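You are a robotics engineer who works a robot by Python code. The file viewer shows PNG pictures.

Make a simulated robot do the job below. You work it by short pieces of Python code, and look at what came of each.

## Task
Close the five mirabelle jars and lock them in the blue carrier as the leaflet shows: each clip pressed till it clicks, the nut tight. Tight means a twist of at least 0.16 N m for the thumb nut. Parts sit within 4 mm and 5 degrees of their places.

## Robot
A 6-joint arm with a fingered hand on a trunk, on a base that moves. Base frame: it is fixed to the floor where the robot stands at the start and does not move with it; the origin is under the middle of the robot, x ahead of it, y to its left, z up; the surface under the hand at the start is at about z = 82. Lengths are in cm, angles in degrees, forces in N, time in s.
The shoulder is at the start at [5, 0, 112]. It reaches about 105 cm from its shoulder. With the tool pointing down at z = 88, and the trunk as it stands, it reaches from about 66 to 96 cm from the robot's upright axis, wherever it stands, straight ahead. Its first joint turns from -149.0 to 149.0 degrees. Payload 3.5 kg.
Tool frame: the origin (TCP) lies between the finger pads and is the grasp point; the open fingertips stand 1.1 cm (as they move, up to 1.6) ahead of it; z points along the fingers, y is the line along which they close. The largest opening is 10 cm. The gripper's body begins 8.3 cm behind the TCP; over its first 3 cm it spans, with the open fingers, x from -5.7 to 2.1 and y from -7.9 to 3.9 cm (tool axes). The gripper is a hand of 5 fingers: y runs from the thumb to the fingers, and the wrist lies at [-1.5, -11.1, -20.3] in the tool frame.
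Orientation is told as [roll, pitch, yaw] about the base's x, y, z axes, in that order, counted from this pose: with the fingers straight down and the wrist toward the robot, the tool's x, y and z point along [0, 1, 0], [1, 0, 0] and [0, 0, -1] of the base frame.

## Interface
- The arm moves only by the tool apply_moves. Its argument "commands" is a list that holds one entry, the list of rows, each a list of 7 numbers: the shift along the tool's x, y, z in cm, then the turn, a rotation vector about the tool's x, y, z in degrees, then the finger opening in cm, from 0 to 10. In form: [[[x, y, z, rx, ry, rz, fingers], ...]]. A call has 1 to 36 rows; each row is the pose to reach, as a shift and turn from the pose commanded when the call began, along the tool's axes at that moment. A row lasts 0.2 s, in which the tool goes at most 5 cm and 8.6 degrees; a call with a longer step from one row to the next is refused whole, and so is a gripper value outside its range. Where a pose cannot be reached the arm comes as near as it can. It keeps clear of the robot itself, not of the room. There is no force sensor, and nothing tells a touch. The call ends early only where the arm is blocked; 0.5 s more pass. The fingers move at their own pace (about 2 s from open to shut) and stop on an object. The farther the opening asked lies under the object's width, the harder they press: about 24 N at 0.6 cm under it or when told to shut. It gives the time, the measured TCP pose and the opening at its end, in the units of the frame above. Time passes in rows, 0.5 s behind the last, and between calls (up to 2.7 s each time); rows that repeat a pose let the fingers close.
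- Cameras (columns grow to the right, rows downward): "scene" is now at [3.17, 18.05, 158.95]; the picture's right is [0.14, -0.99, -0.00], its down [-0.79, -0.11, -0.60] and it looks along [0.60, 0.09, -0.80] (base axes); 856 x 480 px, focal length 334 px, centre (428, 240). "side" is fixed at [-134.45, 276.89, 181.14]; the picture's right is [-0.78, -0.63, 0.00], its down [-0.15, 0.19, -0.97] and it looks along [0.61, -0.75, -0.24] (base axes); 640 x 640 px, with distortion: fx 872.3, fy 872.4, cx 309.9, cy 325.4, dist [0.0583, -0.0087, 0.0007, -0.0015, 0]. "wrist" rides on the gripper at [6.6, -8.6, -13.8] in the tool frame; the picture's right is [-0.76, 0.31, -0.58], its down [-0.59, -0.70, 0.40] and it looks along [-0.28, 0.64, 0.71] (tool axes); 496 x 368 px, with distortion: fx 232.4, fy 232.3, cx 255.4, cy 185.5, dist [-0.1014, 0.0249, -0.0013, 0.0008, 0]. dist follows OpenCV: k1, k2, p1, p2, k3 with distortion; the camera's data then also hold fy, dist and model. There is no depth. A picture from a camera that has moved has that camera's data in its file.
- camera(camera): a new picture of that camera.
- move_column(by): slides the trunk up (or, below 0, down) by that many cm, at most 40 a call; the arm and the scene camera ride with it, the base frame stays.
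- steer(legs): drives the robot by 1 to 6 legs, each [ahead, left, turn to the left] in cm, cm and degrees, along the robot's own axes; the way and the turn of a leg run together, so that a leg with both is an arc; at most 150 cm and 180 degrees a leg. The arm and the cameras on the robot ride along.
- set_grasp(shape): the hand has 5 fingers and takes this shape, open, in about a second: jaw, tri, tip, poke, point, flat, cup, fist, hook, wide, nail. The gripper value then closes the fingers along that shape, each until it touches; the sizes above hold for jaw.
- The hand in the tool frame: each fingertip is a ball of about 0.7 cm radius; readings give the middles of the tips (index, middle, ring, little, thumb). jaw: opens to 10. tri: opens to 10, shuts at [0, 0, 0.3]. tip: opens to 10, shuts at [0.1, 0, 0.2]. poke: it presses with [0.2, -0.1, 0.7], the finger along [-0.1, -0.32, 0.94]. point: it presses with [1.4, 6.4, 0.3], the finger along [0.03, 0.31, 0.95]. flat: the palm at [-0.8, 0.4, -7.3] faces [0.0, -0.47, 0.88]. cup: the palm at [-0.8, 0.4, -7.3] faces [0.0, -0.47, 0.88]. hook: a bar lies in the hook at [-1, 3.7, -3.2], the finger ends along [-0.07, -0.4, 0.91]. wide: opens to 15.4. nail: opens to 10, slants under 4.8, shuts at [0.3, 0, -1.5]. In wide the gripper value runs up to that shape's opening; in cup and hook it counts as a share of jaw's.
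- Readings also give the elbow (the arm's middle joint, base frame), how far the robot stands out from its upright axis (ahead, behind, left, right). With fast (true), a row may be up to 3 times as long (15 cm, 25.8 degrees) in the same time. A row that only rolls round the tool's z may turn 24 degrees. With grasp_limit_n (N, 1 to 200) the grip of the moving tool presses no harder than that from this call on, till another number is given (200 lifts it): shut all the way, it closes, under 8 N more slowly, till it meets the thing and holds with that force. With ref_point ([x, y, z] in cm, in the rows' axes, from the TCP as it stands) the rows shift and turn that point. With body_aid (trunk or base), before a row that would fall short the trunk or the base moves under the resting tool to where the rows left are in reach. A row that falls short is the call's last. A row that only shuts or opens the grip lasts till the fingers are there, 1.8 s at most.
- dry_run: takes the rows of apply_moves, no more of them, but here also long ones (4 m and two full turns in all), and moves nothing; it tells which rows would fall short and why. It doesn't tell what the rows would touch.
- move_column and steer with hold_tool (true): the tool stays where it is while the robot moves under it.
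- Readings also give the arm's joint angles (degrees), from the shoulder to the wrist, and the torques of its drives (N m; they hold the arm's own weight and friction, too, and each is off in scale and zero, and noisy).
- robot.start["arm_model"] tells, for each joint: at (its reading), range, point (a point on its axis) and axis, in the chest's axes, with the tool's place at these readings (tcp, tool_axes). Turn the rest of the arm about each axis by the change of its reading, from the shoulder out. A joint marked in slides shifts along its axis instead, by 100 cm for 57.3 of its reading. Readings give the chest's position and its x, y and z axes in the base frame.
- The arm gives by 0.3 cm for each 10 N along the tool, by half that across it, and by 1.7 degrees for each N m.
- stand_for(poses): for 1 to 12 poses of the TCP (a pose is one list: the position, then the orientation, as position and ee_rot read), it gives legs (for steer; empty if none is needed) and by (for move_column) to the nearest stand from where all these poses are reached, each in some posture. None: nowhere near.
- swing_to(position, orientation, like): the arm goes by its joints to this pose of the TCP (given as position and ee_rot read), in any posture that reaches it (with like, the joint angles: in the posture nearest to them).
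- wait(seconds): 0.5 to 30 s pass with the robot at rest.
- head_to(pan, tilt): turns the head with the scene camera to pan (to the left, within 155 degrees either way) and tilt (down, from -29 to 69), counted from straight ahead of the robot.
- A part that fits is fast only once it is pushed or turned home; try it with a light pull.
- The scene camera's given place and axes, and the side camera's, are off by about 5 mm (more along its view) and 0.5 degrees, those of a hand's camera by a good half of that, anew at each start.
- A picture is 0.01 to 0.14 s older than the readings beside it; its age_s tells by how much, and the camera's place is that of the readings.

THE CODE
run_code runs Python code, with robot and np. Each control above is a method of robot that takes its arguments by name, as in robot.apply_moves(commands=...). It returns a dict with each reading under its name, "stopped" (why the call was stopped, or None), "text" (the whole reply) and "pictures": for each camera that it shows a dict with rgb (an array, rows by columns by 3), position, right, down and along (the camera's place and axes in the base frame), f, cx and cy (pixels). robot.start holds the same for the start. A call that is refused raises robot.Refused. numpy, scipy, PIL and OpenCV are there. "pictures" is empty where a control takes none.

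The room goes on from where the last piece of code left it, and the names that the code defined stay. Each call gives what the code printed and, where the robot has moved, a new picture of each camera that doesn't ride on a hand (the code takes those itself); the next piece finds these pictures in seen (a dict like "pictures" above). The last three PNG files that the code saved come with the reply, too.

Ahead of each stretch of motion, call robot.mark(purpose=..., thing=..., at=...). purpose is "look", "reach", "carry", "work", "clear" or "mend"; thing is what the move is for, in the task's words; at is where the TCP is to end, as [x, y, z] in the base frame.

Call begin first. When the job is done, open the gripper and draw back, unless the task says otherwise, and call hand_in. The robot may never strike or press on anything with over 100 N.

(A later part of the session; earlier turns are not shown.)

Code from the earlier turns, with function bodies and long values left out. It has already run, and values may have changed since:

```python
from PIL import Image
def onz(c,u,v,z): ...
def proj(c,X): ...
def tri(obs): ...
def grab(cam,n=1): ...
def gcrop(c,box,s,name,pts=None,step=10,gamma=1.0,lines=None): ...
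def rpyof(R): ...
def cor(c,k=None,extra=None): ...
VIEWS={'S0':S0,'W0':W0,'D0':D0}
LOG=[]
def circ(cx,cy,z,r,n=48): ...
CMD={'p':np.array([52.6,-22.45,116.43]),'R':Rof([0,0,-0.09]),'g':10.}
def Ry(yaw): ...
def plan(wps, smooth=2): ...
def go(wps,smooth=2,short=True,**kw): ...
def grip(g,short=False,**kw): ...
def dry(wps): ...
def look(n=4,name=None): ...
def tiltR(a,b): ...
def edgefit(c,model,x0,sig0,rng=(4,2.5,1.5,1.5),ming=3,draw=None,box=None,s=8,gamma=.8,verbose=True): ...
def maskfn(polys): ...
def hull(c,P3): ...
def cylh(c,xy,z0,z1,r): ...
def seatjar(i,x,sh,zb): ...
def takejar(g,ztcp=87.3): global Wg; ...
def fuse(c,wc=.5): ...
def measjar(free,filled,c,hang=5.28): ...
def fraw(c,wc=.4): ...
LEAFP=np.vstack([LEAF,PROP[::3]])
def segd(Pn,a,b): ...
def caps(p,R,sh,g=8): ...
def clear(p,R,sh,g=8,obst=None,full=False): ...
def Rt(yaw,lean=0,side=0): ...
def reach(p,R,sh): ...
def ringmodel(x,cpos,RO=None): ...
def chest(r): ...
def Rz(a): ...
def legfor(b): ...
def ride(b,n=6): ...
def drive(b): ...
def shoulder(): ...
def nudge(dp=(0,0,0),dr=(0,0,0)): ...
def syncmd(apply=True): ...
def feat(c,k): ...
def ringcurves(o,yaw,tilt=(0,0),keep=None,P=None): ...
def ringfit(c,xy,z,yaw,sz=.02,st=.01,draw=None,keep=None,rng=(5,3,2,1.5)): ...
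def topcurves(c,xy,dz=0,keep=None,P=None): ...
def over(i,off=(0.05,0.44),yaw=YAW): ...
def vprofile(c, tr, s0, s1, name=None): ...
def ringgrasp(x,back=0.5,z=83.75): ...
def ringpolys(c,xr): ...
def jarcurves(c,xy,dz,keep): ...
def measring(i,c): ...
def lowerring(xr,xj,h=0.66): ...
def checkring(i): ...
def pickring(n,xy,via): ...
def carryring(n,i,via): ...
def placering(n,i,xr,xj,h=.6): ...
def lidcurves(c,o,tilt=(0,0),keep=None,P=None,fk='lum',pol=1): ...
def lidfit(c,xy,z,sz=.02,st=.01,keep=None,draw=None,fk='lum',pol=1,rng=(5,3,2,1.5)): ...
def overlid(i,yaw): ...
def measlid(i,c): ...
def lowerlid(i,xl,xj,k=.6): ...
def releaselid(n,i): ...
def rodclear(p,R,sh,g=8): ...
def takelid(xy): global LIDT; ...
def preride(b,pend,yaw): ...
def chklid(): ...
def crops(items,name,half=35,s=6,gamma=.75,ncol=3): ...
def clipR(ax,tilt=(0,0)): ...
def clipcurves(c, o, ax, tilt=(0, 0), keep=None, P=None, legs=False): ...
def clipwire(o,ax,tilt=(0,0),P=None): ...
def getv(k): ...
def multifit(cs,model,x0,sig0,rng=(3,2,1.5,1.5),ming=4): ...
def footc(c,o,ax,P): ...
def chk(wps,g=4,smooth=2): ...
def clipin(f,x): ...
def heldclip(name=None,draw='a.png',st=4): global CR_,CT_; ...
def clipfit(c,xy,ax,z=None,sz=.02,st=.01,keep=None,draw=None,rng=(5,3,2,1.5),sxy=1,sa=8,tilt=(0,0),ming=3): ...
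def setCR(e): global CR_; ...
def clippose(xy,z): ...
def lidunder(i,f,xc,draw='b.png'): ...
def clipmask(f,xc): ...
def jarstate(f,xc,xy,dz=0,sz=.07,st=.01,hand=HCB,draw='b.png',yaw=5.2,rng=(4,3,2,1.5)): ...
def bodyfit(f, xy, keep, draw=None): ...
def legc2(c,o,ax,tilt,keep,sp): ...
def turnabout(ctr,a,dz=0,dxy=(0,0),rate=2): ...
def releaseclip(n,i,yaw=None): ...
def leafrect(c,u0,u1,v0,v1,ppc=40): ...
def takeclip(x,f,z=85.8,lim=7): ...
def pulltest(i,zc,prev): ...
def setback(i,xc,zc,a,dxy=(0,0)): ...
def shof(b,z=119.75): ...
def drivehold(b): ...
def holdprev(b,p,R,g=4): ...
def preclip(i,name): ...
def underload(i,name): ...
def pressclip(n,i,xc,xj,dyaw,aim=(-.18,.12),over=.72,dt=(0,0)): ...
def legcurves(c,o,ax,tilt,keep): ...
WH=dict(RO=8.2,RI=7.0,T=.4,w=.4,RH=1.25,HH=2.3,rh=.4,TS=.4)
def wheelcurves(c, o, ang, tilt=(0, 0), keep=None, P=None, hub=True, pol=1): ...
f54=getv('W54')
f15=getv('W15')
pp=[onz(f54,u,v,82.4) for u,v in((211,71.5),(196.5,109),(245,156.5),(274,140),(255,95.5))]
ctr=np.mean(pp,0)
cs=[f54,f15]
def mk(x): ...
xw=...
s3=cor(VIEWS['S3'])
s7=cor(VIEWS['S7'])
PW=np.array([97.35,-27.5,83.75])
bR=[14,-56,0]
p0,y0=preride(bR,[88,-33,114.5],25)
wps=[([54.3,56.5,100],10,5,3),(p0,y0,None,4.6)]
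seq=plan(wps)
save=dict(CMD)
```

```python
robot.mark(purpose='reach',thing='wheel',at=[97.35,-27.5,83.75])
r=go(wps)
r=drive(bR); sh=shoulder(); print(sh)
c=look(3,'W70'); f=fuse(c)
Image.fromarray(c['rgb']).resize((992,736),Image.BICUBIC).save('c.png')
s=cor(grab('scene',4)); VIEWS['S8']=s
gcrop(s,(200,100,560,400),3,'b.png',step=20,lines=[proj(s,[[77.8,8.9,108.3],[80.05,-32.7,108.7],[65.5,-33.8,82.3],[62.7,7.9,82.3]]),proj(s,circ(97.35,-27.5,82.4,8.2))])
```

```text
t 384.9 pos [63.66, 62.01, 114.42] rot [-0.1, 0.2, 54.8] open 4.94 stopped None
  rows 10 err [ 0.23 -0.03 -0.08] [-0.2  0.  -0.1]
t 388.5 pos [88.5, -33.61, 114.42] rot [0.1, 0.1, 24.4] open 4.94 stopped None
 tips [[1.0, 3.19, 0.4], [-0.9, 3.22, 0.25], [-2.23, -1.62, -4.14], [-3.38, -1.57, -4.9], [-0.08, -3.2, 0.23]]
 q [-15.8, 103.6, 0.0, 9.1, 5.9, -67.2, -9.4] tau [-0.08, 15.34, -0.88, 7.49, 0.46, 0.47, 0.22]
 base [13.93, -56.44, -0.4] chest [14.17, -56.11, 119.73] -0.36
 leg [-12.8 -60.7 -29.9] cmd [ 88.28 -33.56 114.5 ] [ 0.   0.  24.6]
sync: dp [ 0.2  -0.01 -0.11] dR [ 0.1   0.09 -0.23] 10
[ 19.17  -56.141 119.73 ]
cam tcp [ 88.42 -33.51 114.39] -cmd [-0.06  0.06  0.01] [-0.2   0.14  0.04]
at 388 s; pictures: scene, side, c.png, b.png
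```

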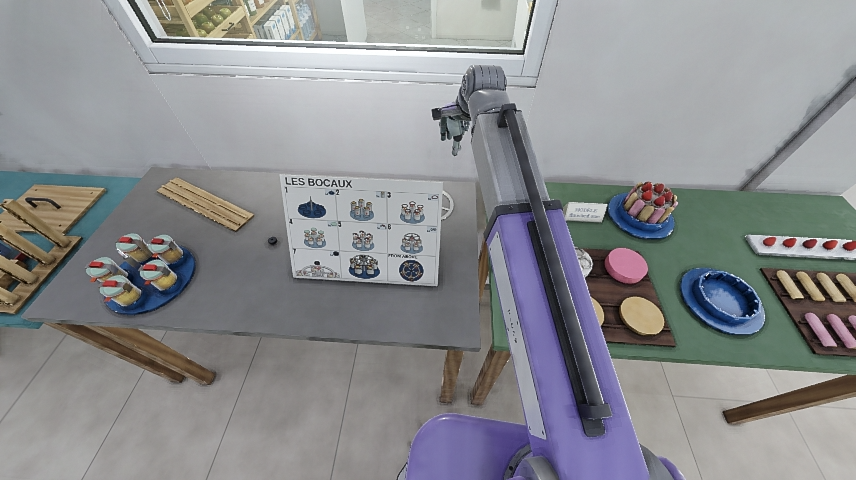

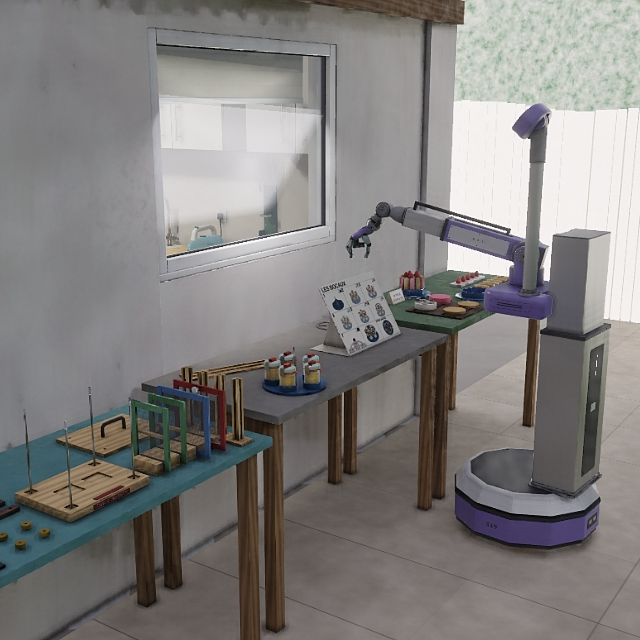

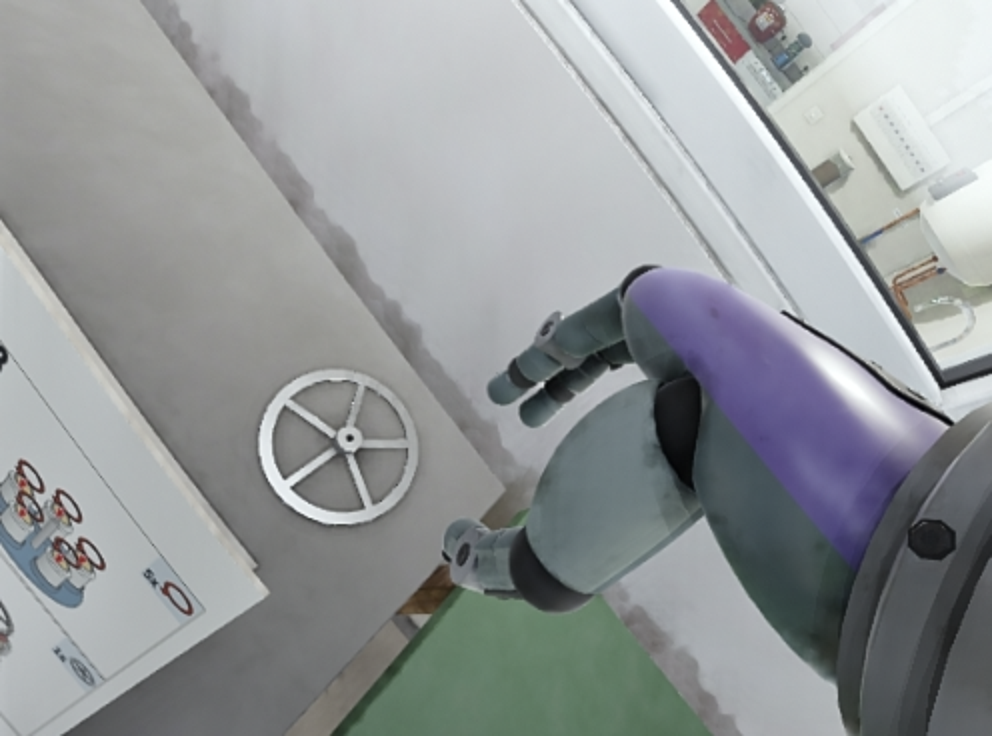

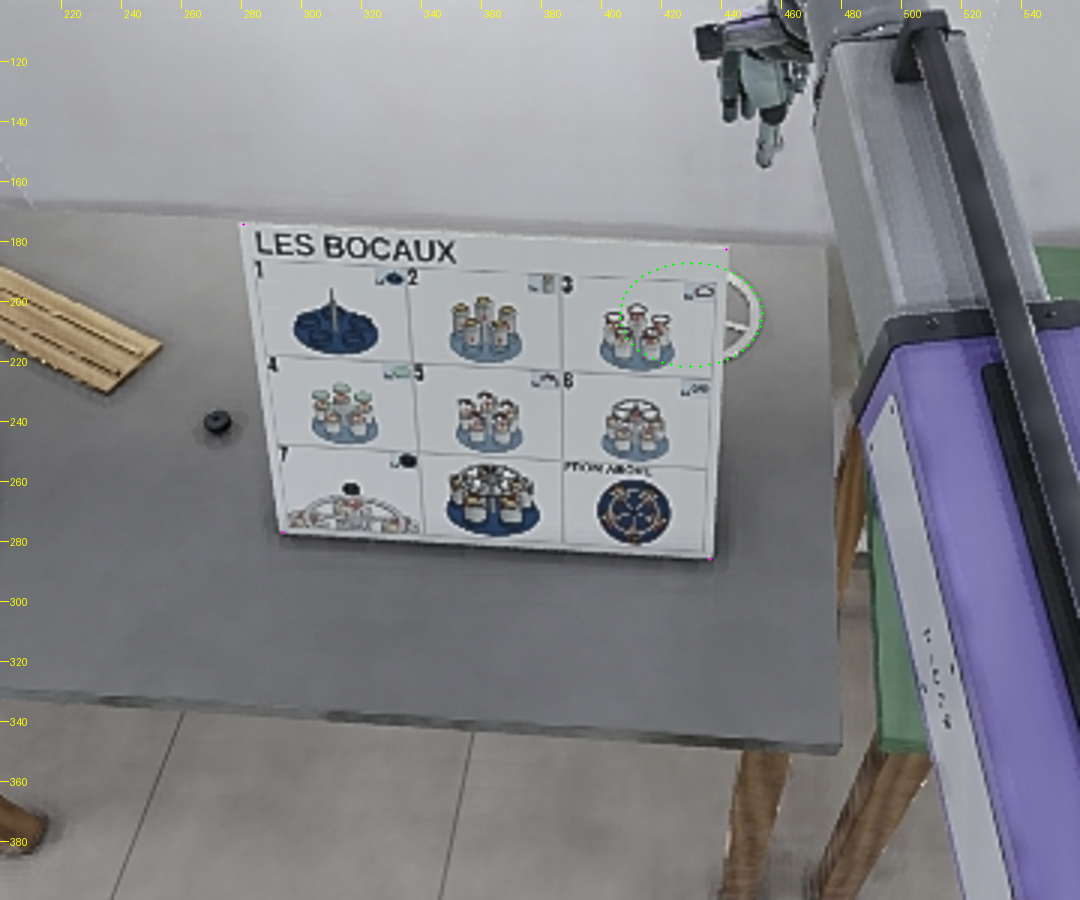

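```python
def wheelfit(c,xy,ang,z=82.03,sz=.02,st=.01,keep=None,draw=None,rng=(4,3,2,1.5),tilt=(0,0),hub=True,pol=1,sxy=.6):
    return edgefit(c,lambda x:wheelcurves(c,x[:3],x[3],x[4:6],keep,hub=hub,pol=pol),[*xy,z,ang,*tilt],[sxy,sxy,sz,3,st,st],rng=rng,draw=draw)
x=wheelfit(f,[97.35,-27.5],40.1)
wps=[([96,-30,110],55,None,3.5),([*x[:2],97],68,None,4),([*x[:2],87],None,None,3)]
seq=plan(wps)
for p,R,g in seq: 
    o=clear(p,R,sh,5,full=True); print(p.round(1),round(rpyof(R)[2]),{k:round(float(v),1) for k,v in o.items() if v<5},np.round(reach(p,R,sh),1))
o=chk(wps,5); assert o[0]>2.5 and o[3]<80.3
r=go(wps,short=False)
c=look(4,'W71'); f=fuse(c)
HW=[[(219,268),(222,258),(232,254),(246,258),(260,258),(262,235),(280,205),(262,216),(255,212),(256,202),(242,200),(243,188),(275,155),(320,125),(496,100),(496,368),(300,368),(240,300),(222,290)]]
hkw=maskfn(HW); x=wheelfit(f,x[:2],x[3],keep=hkw,draw='a.png')
```

```text
fit [ 97.582 -27.409  82.024  39.973   0.      0.   ] +- [0.02 0.01 0.02 0.23 0.01 0.01] n [59, 10, 8, 7, 10, 8, 8, 10, 8, 8, 10, 8, 8, 10, 7, 8, 26, 14] mad 0.14
[ 89.  -33.3 114.1] 27 {} [64.5 66.9]
[ 90.4 -32.7 113.3] 32 {} [66.1 66.8]
[ 92.2 -31.8 112.2] 40 {} [68.6 67.4]
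[ 94.1 -30.9 111.1] 47 {} [71.3 68.8]
[ 95.6 -30.  109.3] 54 {} [73.6 69.9]
[ 96.4 -29.3 106.3] 59 {} [75.  69.8]
[ 96.9 -28.5 102.6] 62 {} [75.9 69. ]
[ 97.3 -27.8  99. ] 66 {} [77.  68.3]
[ 97.5 -27.5  95.7] 68 {} [77.7 67.1]
[ 97.6 -27.4  92.7] 68 {'cam': 4.8} [78.  65.5]
[ 97.6 -27.4  89.9] 68 {'fore': 4.3} [78.3 63.7]
[ 97.6 -27.4  87.8] 68 {'fore': 3.9} [78.6 62.5]
[ 97.6 -27.4  87. ] 68 {'fore': 3.8} [78.7 62. ]
rows 13 leaf (np.float64(3.8), 'fore') rod (np.float64(81.2), 'fing') L 64.5 78.7 q5 69.9
t 391.4 pos [97.43, -27.38, 87.01] rot [-0.1, 0.2, 68.0] open 4.94 stopped None
 tips [[1.0, 3.19, 0.4], [-0.9, 3.22, 0.25], [-2.23, -1.62, -4.14], [-3.38, -1.57, -4.9], [-0.08, -3.2, 0.23]]
 q [-13.7, 81.0, 0.0, 17.5, 33.7, -61.8, -65.8] tau [-0.22, 18.72, -0.97, -4.05, 1.12, 0.1, 0.17]
 base [13.94, -56.42, -0.3] chest [14.22, -56.1, 119.73] -0.34
  rows 13 err [-0.15  0.03  0.01] [-0.2 -0.   0. ]
cam tcp [ 97.53 -27.39  87.04] -cmd [-0.05  0.02  0.04] [-0.15 -0.12 -0.17]
fit [ 97.534 -27.358  82.014  40.184   0.     -0.   ] +- [0.01 0.01 0.02 0.14 0.01 0.01] n [41, 6, 5, 7, 10, 8, 8, 9, 8, 8, 6, 8, 8, 1, 0, 0, 28, 14] mad 0.29
at 391 s; pictures: scene, side, a.png
```

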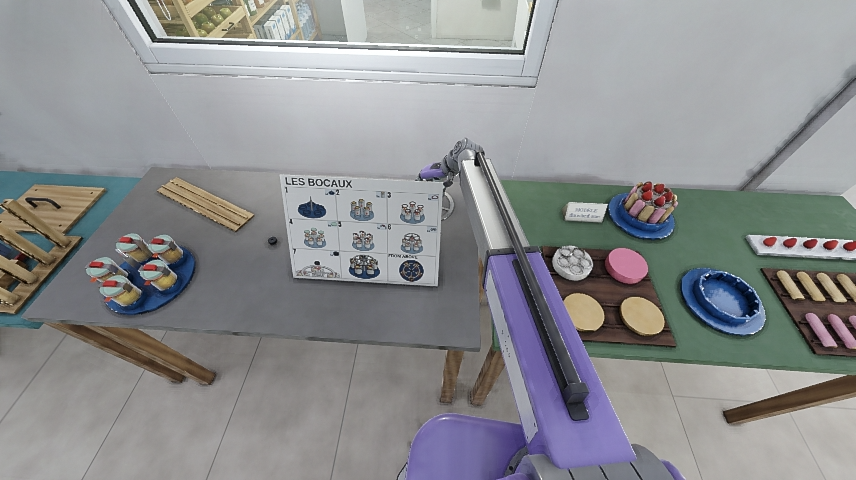

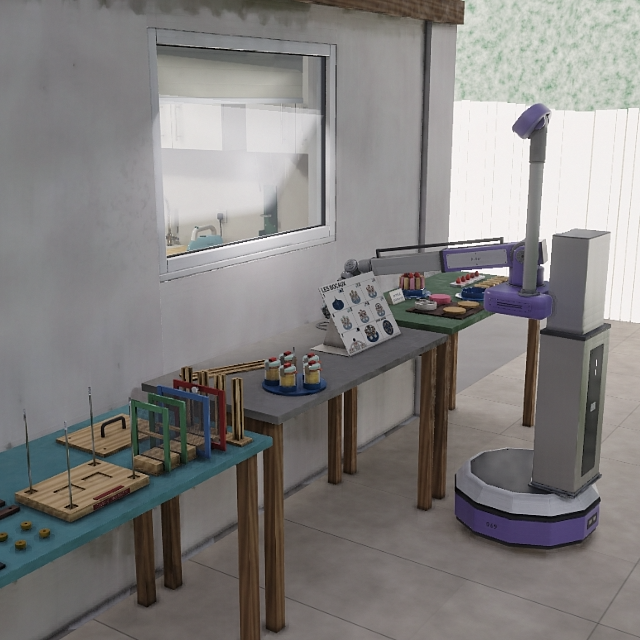

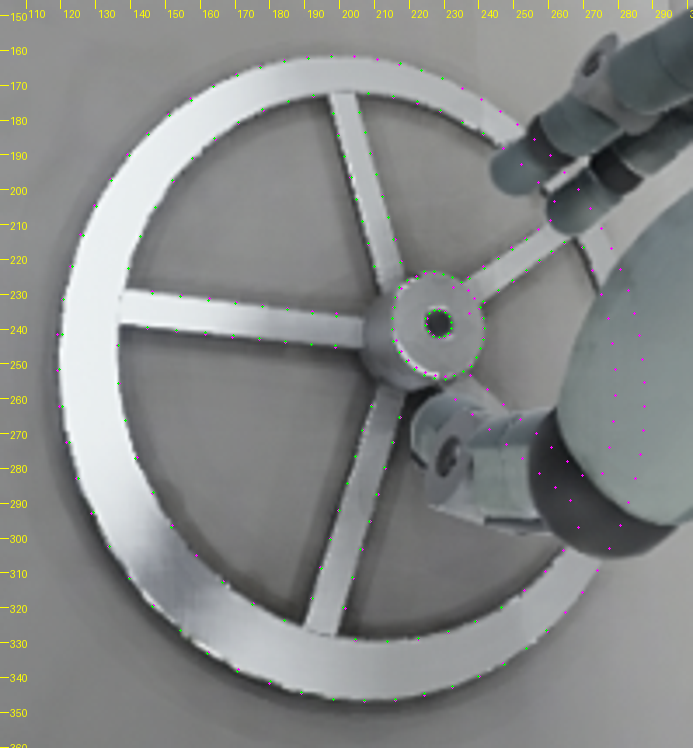

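```python
cs=[f,f54,fuse(VIEWS['W70'])]
def mk(x):
    P=dict(zip('RO RI T w RH HH rh'.split(),x[:7])); P['TS']=P['T']
    return [wheelcurves(c,np.r_[x[7:9],82.03]+d,x[9],P=P,keep=k) for c,d,k in zip(cs,(np.r_[0,0,x[16]],x[10:13],x[13:16]),(hkw,None,None))]
xw=multifit(cs,mk,[8.19,7.01,.37,.41,1.28,2.0,.36,97.53,-27.36,40.1,-.15,-.05,0,0,0,0,0],[.3,.3,.02,.1,.2,.4,.1,.5,.5,3,.2,.2,.05,.2,.2,.05,.04],rng=(2,1.5,1.5))
WH.update(dict(zip('RO RI T w RH HH rh'.split(),xw[:7]))); WH['TS']=WH['T']
xy=xw[7:9]-0.6*(f['p']-CMD['p'])[:2]+(CMD['R']@[0,.15,0])[:2]
r=go([([*xy,85.2],None,4.4,1.5),([*xy,83.75],None,None,1.0)],smooth=1,short=False)
r=grip(0,grasp_limit_n=7)
c=look(4,'W72'); f=fuse(c)
gcrop(c,(110,130,310,350),4,'a.png',lines=[proj(f,np.vstack([m[0] for m in wheelcurves(f,[*xw[7:9],82.03],xw[9])]))])
```

```text
[  8.158   7.011   0.371   0.391   1.297   1.982   0.355  97.523 -27.369  40.128  -0.155  -0.032   0.018   0.052  -0.036  -0.005  -0.005] 
+- [0.01 0.01 0.02 0.01 0.01 0.03 0.02 0.02 0.01 0.1  0.03 0.06 0.03 0.02 0.02 0.05 0.03] mad 0.13
t 392.6 pos [97.62, -27.23, 83.87] rot [-0.2, 0.2, 68.0] open 4.36 stopped None
 tips [[0.88, 2.9, 0.39], [-0.92, 2.9, 0.37], [-2.23, -1.62, -4.14], [-3.38, -1.57, -4.9], [0.03, -3.03, 0.32]]
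 q [-13.8, 78.7, 0.0, 17.8, 34.3, -59.9, -67.2] tau [-0.34, 18.92, -0.41, -5.25, 1.08, 0.03, 0.27]
 base [13.94, -56.42, -0.3] chest [14.21, -56.1, 119.73] -0.34
  rows 4 err [0.01 0.01 0.12] [-0.3 -0.1  0. ]
t 394.2 pos [97.63, -27.26, 83.85] rot [-0.2, 0.2, 68.0] open 2.04 stopped None
 tips [[0.93, 1.51, 0.38], [-0.89, 1.41, 0.4], [-2.37, -1.71, -4.31], [-3.36, -1.71, -5.04], [-0.06, -1.98, 0.22]]
 q [-13.8, 78.7, 0.0, 17.8, 34.3, -59.8, -67.2] tau [-0.54, 19.13, -0.57, -5.03, 1.31, 0.1, 0.25]
 base [13.94, -56.42, -0.3] chest [14.36, -56.02, 119.68] -0.34
  rows 1 err [ 0.02 -0.02  0.1 ] [-0.3 -0.1  0. ]
cam tcp [ 97.5  -27.31  83.76] -cmd [-0.11 -0.07  0.01] [-0.25 -0.2  -0.14]
at 394 s; pictures: scene, side, a.png
```

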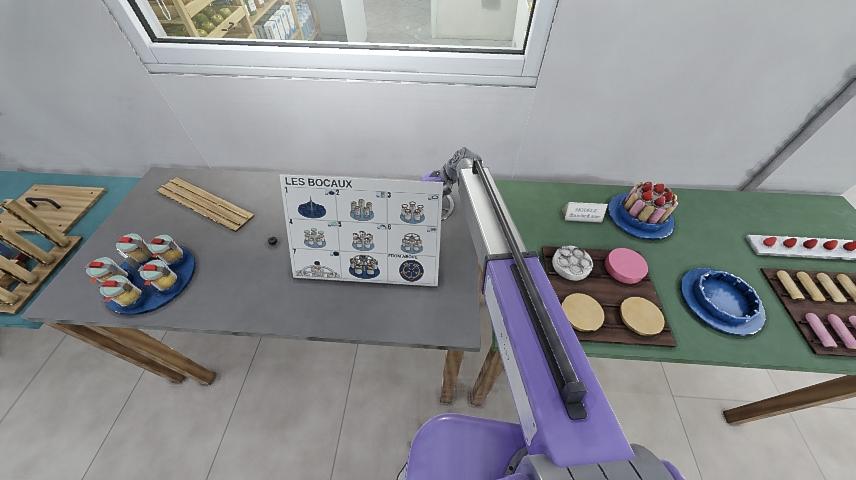

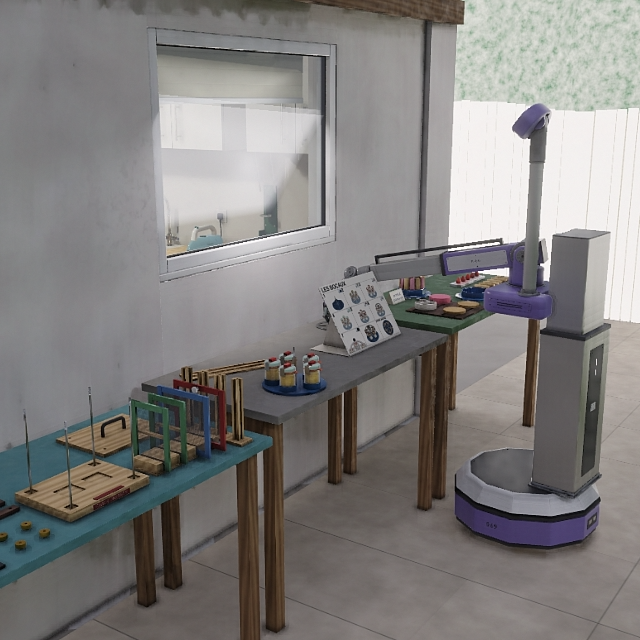

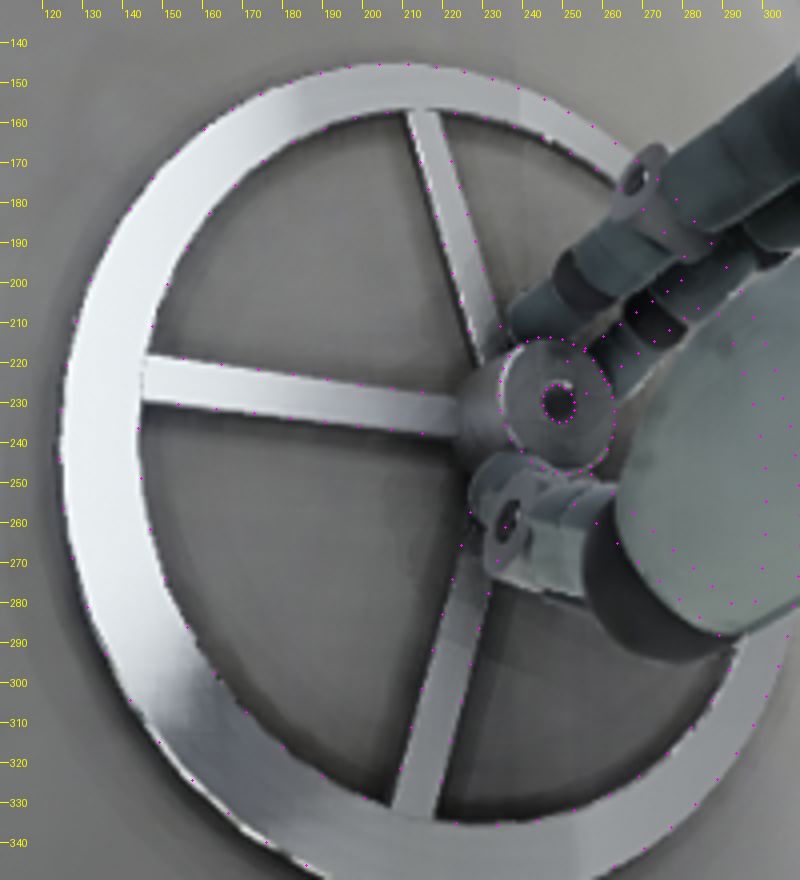

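```python
HW2=[[(225,256),(227,245),(235,241),(246,245),(258,247),(263,238),(262,222),(255,215),(246,212),(238,216),(234,209),(246,194),(262,175),(263,164),(274,161),(305,138),(496,100),(496,368),(330,368),(300,290),(288,298),(270,297),(257,288),(254,282),(229,277)]]
hkw2=maskfn(HW2)
def heldwheel(name=None,draw='a.png',n=3,pol=0,wc=.5):
    global WT_,WR_
    c=look(n,name); f=fuse(c,wc); o=f['p']+f['R']@WT_; Rw=f['R']@WR_
    ang=np.degrees(np.arctan2(Rw[1,0],Rw[0,0])); nn=Rw[:,2]; tl=np.degrees([-nn[1],nn[0]])
    x=wheelfit(f,o[:2],ang,z=o[2],sz=.1,st=3,keep=hkw2,tilt=tl,draw=draw,pol=pol,rng=(3,2,1.5),sxy=.3)
    WT_=f['R'].T@(x[:3]-f['p']); WR_=f['R'].T@tiltR(*x[4:6])@Rz(x[3]); print('wheel in tool',WT_.round(2),'axis',WR_[:,2].round(3)); return c,f,x
WT_=f['R'].T@(np.r_[xw[7:9],82.03]-f['p']); WR_=f['R'].T@Rz(xw[9])
c,f,x=heldwheel('W73',draw='b.png',pol=1); WT0=WT_.copy()
robot.mark(purpose='carry',thing='wheel',at=[56.92,48.95,94.2])
r=go([([*xy,85],None,None,.6),([*xy,88],None,None,1.8)],smooth=1,short=False,grasp_limit_n=13)
c,f,x=heldwheel('W74',pol=1)
```

```text
cam tcp [ 97.5  -27.31  83.76] -cmd [-0.11 -0.07  0.01] [-0.25 -0.2  -0.14]
fit [ 97.53  -27.369  82.051  40.227   0.082  -0.401] +- [0.01 0.01 0.02 0.13 0.19 0.35] n [40, 6, 0, 0, 10, 8, 7, 10, 8, 8, 10, 5, 6, 0, 0, 0, 12, 14] mad 0.2
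wheel in tool [ 0.02 -0.12  1.73] axis [ 0.003 -0.006 -1.   ]
t 395.7 pos [97.62, -27.2, 88.03] rot [-0.2, 0.2, 68.0] open 1.73 stopped None
 tips [[0.88, 1.37, 0.4], [-0.92, 1.23, 0.39], [-2.22, -2.03, -5.47], [-3.21, -1.73, -6.21], [0.02, -1.84, 0.28]]
 q [-13.8, 81.7, 0.0, 17.4, 33.4, -62.3, -65.3] tau [0.06, 21.27, -0.85, -3.57, 1.43, 0.16, 0.33]
 base [13.94, -56.42, -0.3] chest [14.38, -56.01, 119.68] -0.34
  rows 5 err [0.01 0.04 0.03] [-0.3 -0.1  0. ]
cam tcp [ 97.59 -27.33  87.98] -cmd [-0.02 -0.09 -0.02] [-0.31 -0.16 -0.17]
fit [ 97.526 -27.31   86.195  41.263  -0.247  -0.034] +- [0.01 0.01 0.02 0.15 0.22 0.4 ] n [31, 6, 0, 0, 10, 8, 6, 7, 8, 7, 9, 5, 5, 0, 0, 0, 9, 13] mad 0.21
wheel in tool [ 0.06 -0.08  1.81] axis [-0.001  0.001 -1.   ]
at 396 s; pictures: scene, side, b.png, a.png
```

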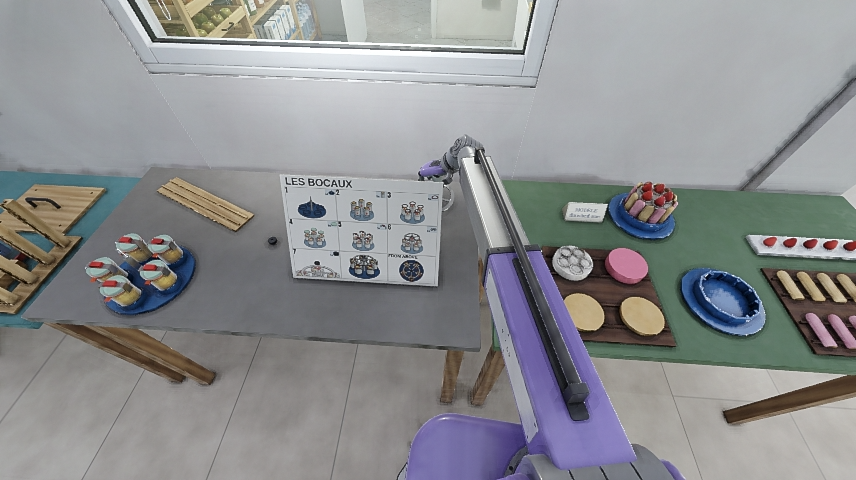

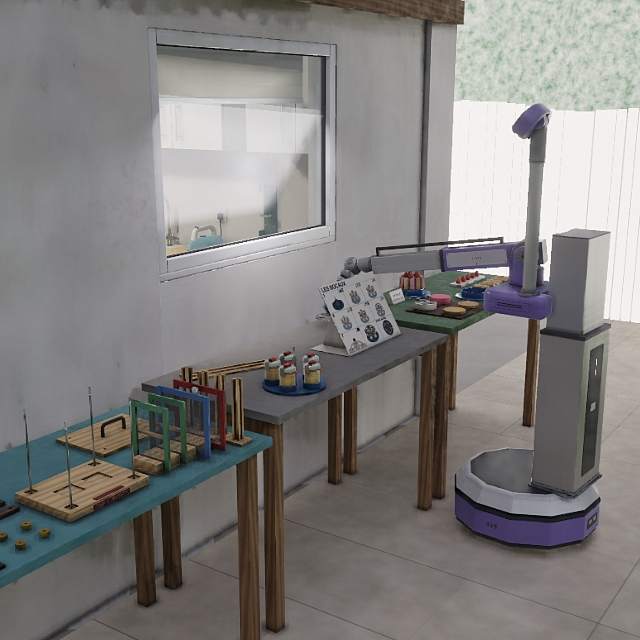

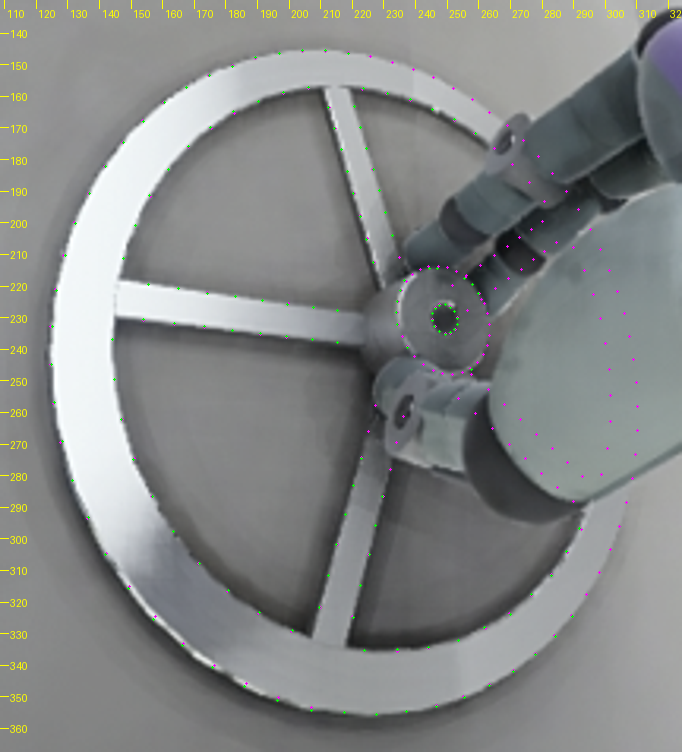

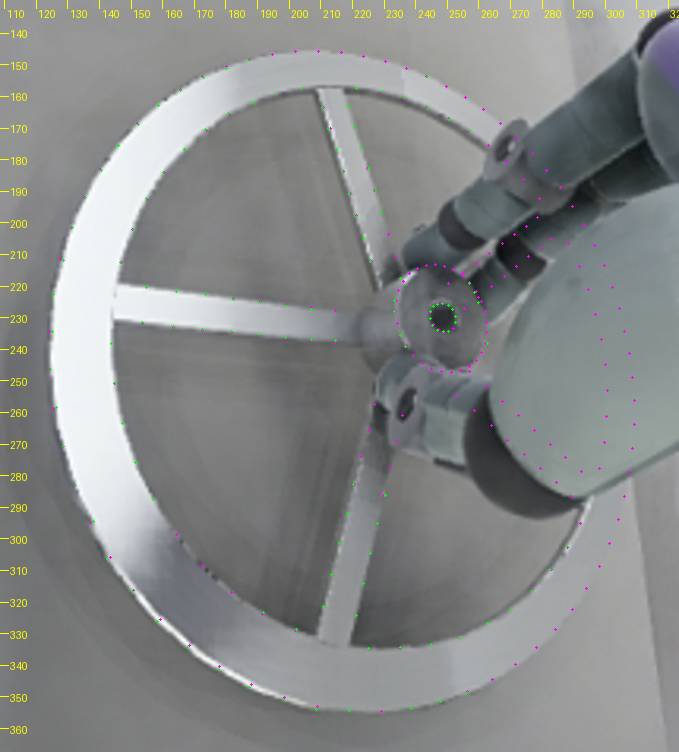

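```python
import inspect
print(LOG[-1]['text'])
c=grab('scene',2); Image.fromarray(c['rgb']).resize((1712,960),Image.BICUBIC).save('a.png')
c=grab('side',2); Image.fromarray(c['rgb']).resize((1280,1280),Image.BICUBIC).save('b.png')
c=grab('wrist',2); Image.fromarray(c['rgb']).resize((992,736),Image.BICUBIC).save('c.png')
```

```text
t: 395.7
position: [97.62, -27.2, 88.03]
ee_rot: [-0.2, 0.2, 68.0]
opening: 1.73
shape: tri
fingertips: [[0.88, 1.37, 0.4], [-0.92, 1.23, 0.39], [-2.22, -2.03, -5.47], [-3.21, -1.73, -6.21], [0.02, -1.84, 0.28]]
joint angles: [-13.8, 81.7, 0.0, 17.4, 33.4, -62.3, -65.3]
joint torques: [0.06, 21.27, -0.85, -3.57, 1.43, 0.16, 0.33]
elbow: [85.06, -40.48, 109.72]
joints allow a turn about the tool's z of: [120.0, -10.0]
trunk travel left (down, up): [-69.3, 1.7]
robot x, y, heading: [13.94, -56.42, -0.3]
stands out: [89.9, 34.4, 34.0, 31.6]
chest position: [14.38, -56.01, 119.68]
chest axes: [[1.0, -0.006, -0.0015], [0.006, 1.0, -0.0013], [0.0015, 0.0013, 1.0]]
head pan, tilt: [8.2, 52.9]
at 396 s; pictures: a.png, b.png, c.png
```

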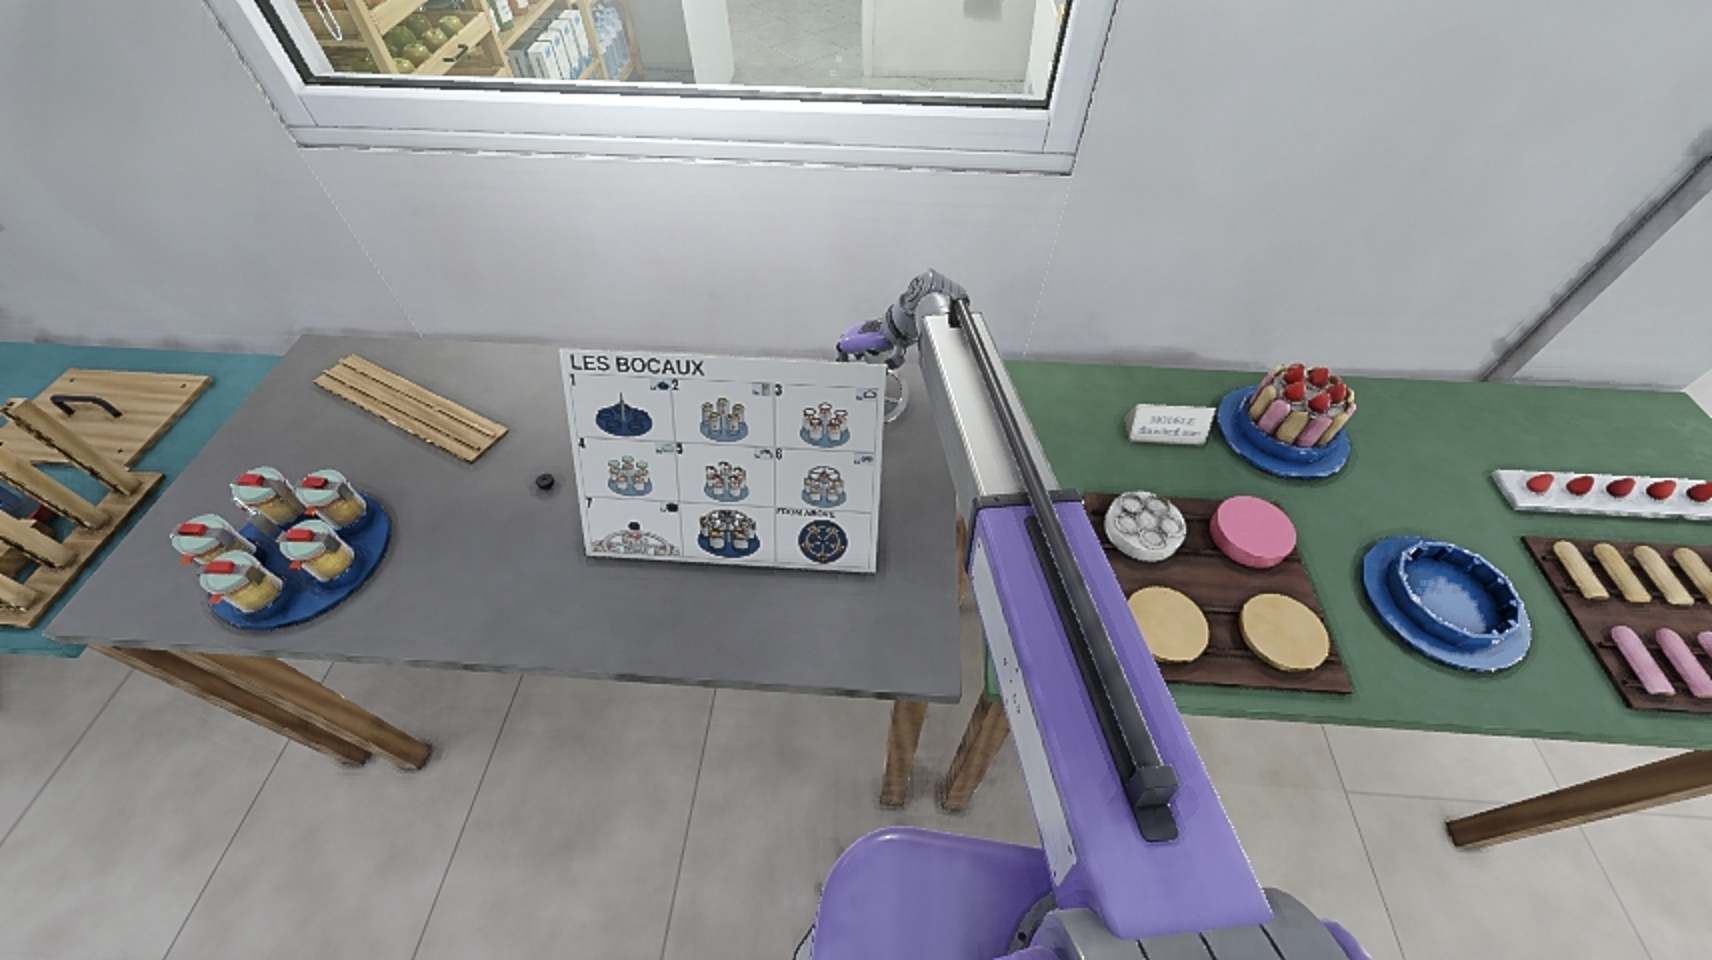

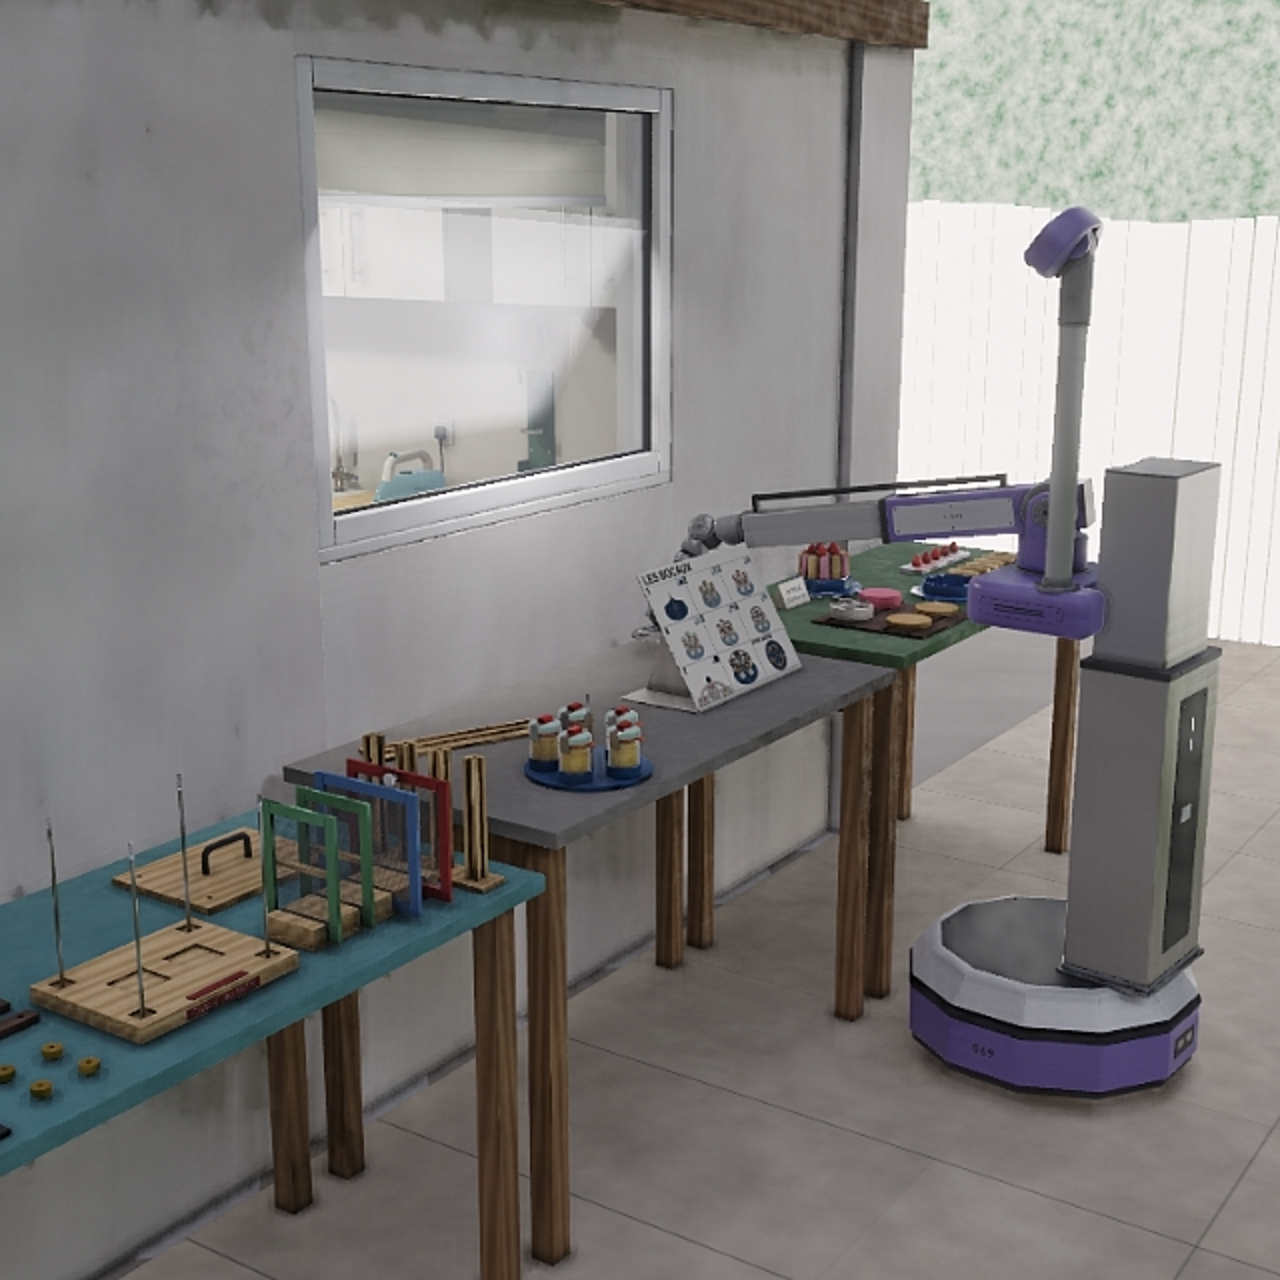

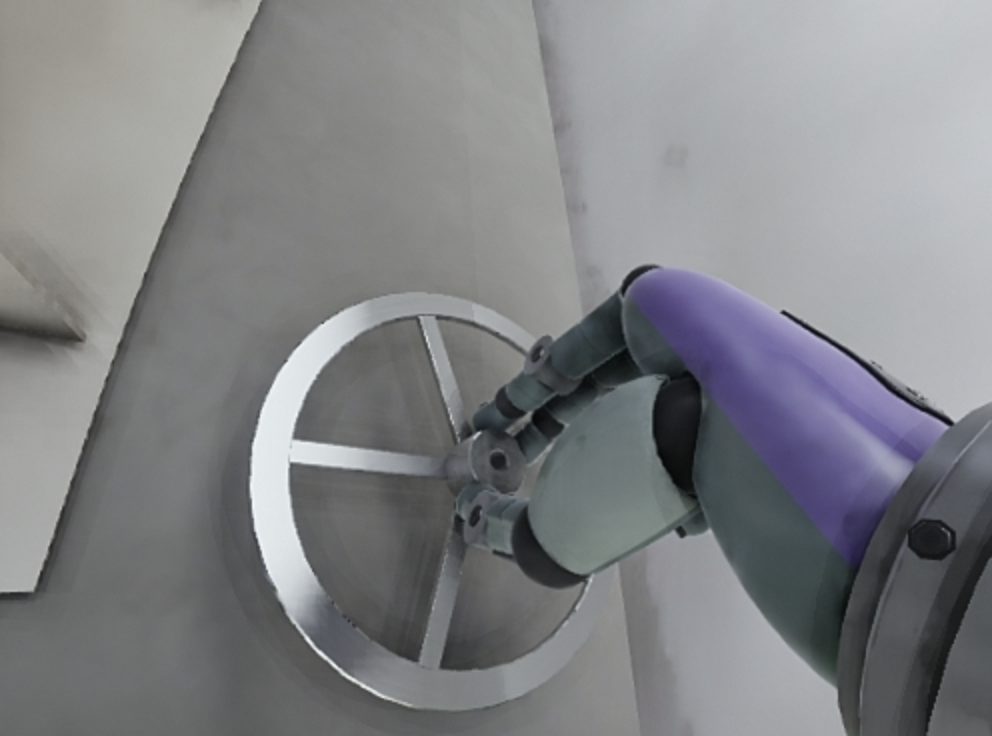

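```python
bW=[0.2,10.5,17]
pp,yy=preride(bW,(56.9,48.4,116),67.1); print(pp,yy)
wps=[((97.6,-27.4,97),None,None,3),((97,-29,110),58,None,3.5),((93,-31,115.5),54,None,3.5),(pp,yy,None,3.5)]
chk(wps,2)
seq=plan(wps)
for p,R,g in seq:
    W=circ(p[0],p[1],p[2]-1.8,8.2,36); d=np.linalg.norm(W[:,None]-LEAFP[None],axis=2).min()
    print(p.round(1),rpyof(R).round(0),'wheel-leaf',d.round(1),clear(p,R,shoulder(),2))
dry(wps)
print(LEAFP.min(0),LEAFP.max(0))
c0,h0=chest(LOG[-1]); leg=legfor(bW); print(leg)
for t in np.linspace(0,1,6):
    th=leg[2]*t; print((c0+Rz(h0+th/2)@np.array([leg[0],leg[1],0])*t*np.sinc(np.radians(th)/2/np.pi)).round(1))
sh=shof(bW)
for y in (67.1,-4.9):
    for z in (116,100,94.3): print(y,z,np.round(reach((56.9,48.95,z),Ry(y),sh),1))
for y in range(-100,181,20): print('rod',y,np.round(reach((56.9,48.95,95.5),Ry(y),sh),1),'nut',np.round(reach((74.3,19.24,83.1),Ry(y),sh),1),clear(np.array((74.3,19.24,83.1)),Ry(y),sh,4))
```

```text
[ 79.8   -36.736 116.   ] 49.75622944812852
rows 15 leaf (np.float64(3.9), 'fore') rod (np.float64(81.0), 'fing') L 57.7 78.3 q5 77.6
[ 97.6 -27.3  88.8] [ 0.  0. 68.] wheel-leaf 7.7 (np.float64(3.9), 'fore')
[ 97.6 -27.3  91. ] [ 0.  0. 68.] wheel-leaf 8.2 (np.float64(4.5), 'fore')
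[ 97.6 -27.3  93.9] [ 0.  0. 68.] wheel-leaf 9.1 (np.float64(4.8), 'cam')
[ 97.6 -27.5  97. ] [ 0.  0. 67.] wheel-leaf 10.2 (np.float64(5.7), 'cam')
[ 97.4 -27.8 100.3] [ 0.  0. 65.] wheel-leaf 11.0 (np.float64(7.2), 'cam')
[ 97.3 -28.2 103.8] [ 0.  0. 63.] wheel-leaf 11.3 (np.float64(9.3), 'cam')
[ 97.1 -28.7 107.2] [ 0.  0. 60.] wheel-leaf 9.6 (np.float64(11.9), 'cam')
[ 96.3 -29.3 110.4] [ 0.  0. 58.] wheel-leaf 8.2 (np.float64(13.3), 'wall_palm')
[ 94.6 -30.2 113.2] [ 0.  0. 56.] wheel-leaf 7.0 (np.float64(12.7), 'thumb')
[ 92.3 -31.3 115. ] [ 0.  0. 54.] wheel-leaf 6.1 (np.float64(11.1), 'thumb')
[ 89.3 -32.6 115.6] [ 0.  0. 53.] wheel-leaf 5.2 (np.float64(9.1), 'thumb')
[ 86.2 -34.  115.8] [ 0.  0. 52.] wheel-leaf 5.3 (np.float64(7.2), 'thumb')
[ 83.  -35.4 115.9] [ 0.  0. 51.] wheel-leaf 5.5 (np.float64(6.2), 'fing')
[ 80.7 -36.4 116. ] [ 0.  0. 50.] wheel-leaf 5.6 (np.float64(5.6), 'fing')
[ 79.8 -36.7 116. ] [ 0.  0. 50.] wheel-leaf 5.6 (np.float64(5.6), 'fing')
15 every row is in reach
fingertips at the last pose, as now bent (base frame): [[80.0, -35.1, 115.6], [81.3, -36.4, 115.7], [80.3, -39.8, 121.5], [81.1, -40.1, 122.2], [78.6, -38.1, 115.7]]
[ 62.744 -33.875  82.3  ] [ 83.2     8.881 108.705]
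[-4.4138782232488785, 68.12228686113261, 17.343770551871472]
[ 14.4 -56.  119.7]
[ 13.2 -42.4 119.7]
[ 11.1 -28.9 119.7]
[  8.3 -15.6 119.7]
[  4.6  -2.4 119.7]
[  0.2  10.5 119.7]
67.1 116 [58.  77.2]
67.1 100 [55.5 62.6]
67.1 94.3 [55.8 57.3]
-4.9 116 [57.1 80.6]
-4.9 100 [54.7 66.1]
-4.9 94.3 [54.9 60.9]
rod -100 [ 71.3 115.7] nut [74. 94.] (np.float64(6.5), 'fing')
rod -80 [ 68.1 107.1] nut [70.2 82.4] (np.float64(6.0), 'palm')
rod -60 [64.4 96.4] nut [66.6 69.4] (np.float64(5.8), 'palm')
rod -40 [60.5 84.2] nut [63.4 55.9] (np.float64(5.8), 'palm')
rod -20 [57.  71.3] nut [61.4 44.1] (np.float64(5.9), 'palm')
rod 0 [54.2 59.2] nut [60.7 37.6] (np.float64(5.1), 'palm')
rod 20 [52.8 50.7] nut [61.6 40.2] (np.float64(3.3), 'fl')
rod 40 [53. 49.] nut [63.9 49.9] (np.float64(1.1), 'fl')
rod 60 [54.7 55. ] nut [67.2 62.5] (np.float64(-1.3), 'fl')
rod 80 [57.7 65.6] nut [70.9 75.3] (np.float64(-4.0), 'wrist')
rod 100 [61.4 77.8] nut [74.6 87.4] (np.float64(-3.9), 'wrist')
rod 120 [65.3 89.9] nut [77.9 97.9] (np.float64(-3.1), 'fore')
rod 140 [ 68.9 101. ] nut [ 80.5 106.5] (np.float64(-0.6), 'fore')
rod 160 [ 71.9 110.6] nut [ 82.1 112.5] (np.float64(2.6), 'fore')
rod 180 [ 73.9 118.1] nut [ 82.5 115.4] (np.float64(5.9), 'fore')
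at 396 s; pictures: scene, side
```

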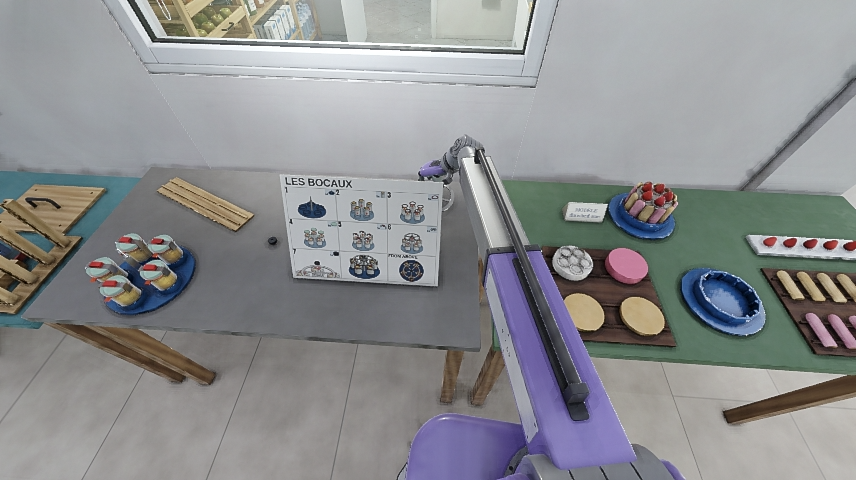

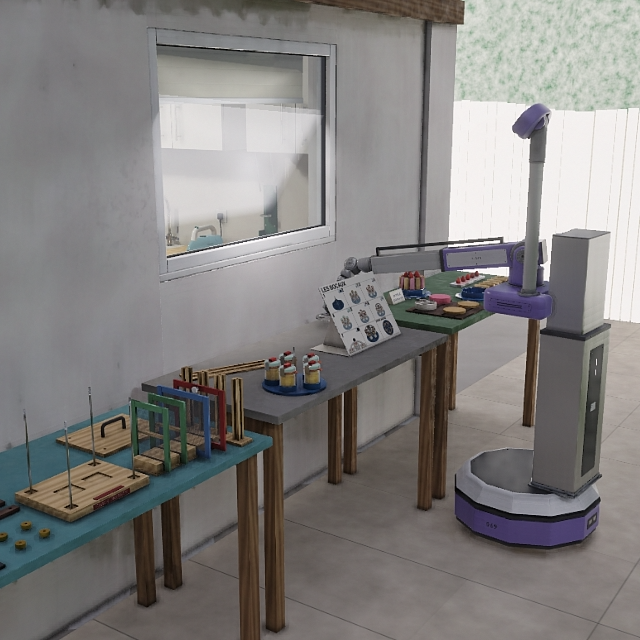

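```python
robot.mark(purpose='carry',thing='wheel',at=[56.9,48.95,94.3])
r=go(wps)
c,f,x=heldwheel('W60',pol=0)
```

```text
t 399.1 pos [79.72, -36.65, 116.02] rot [0.2, 0.0, 50.2] open 1.7 stopped None
  rows 15 err [-0.08  0.09  0.02] [0.1 0.2 0.4]
cam tcp [ 79.66 -36.81 116.15] -cmd [-0.14 -0.07  0.15] [-0.03  0.12  0.33]
fit [ 79.584 -36.754 114.235  24.833   0.471   1.124] +- [0.02 0.01 0.02 0.17 0.25 0.42] n [31, 7, 0, 0, 8, 8, 6, 7, 8, 7, 9, 5, 5, 0, 0, 0, 15, 14] mad 0.37
wheel in tool [ 0.1  -0.12  1.8 ] axis [-0.018  0.006 -1.   ]
at 399 s; pictures: scene, side, a.png
```

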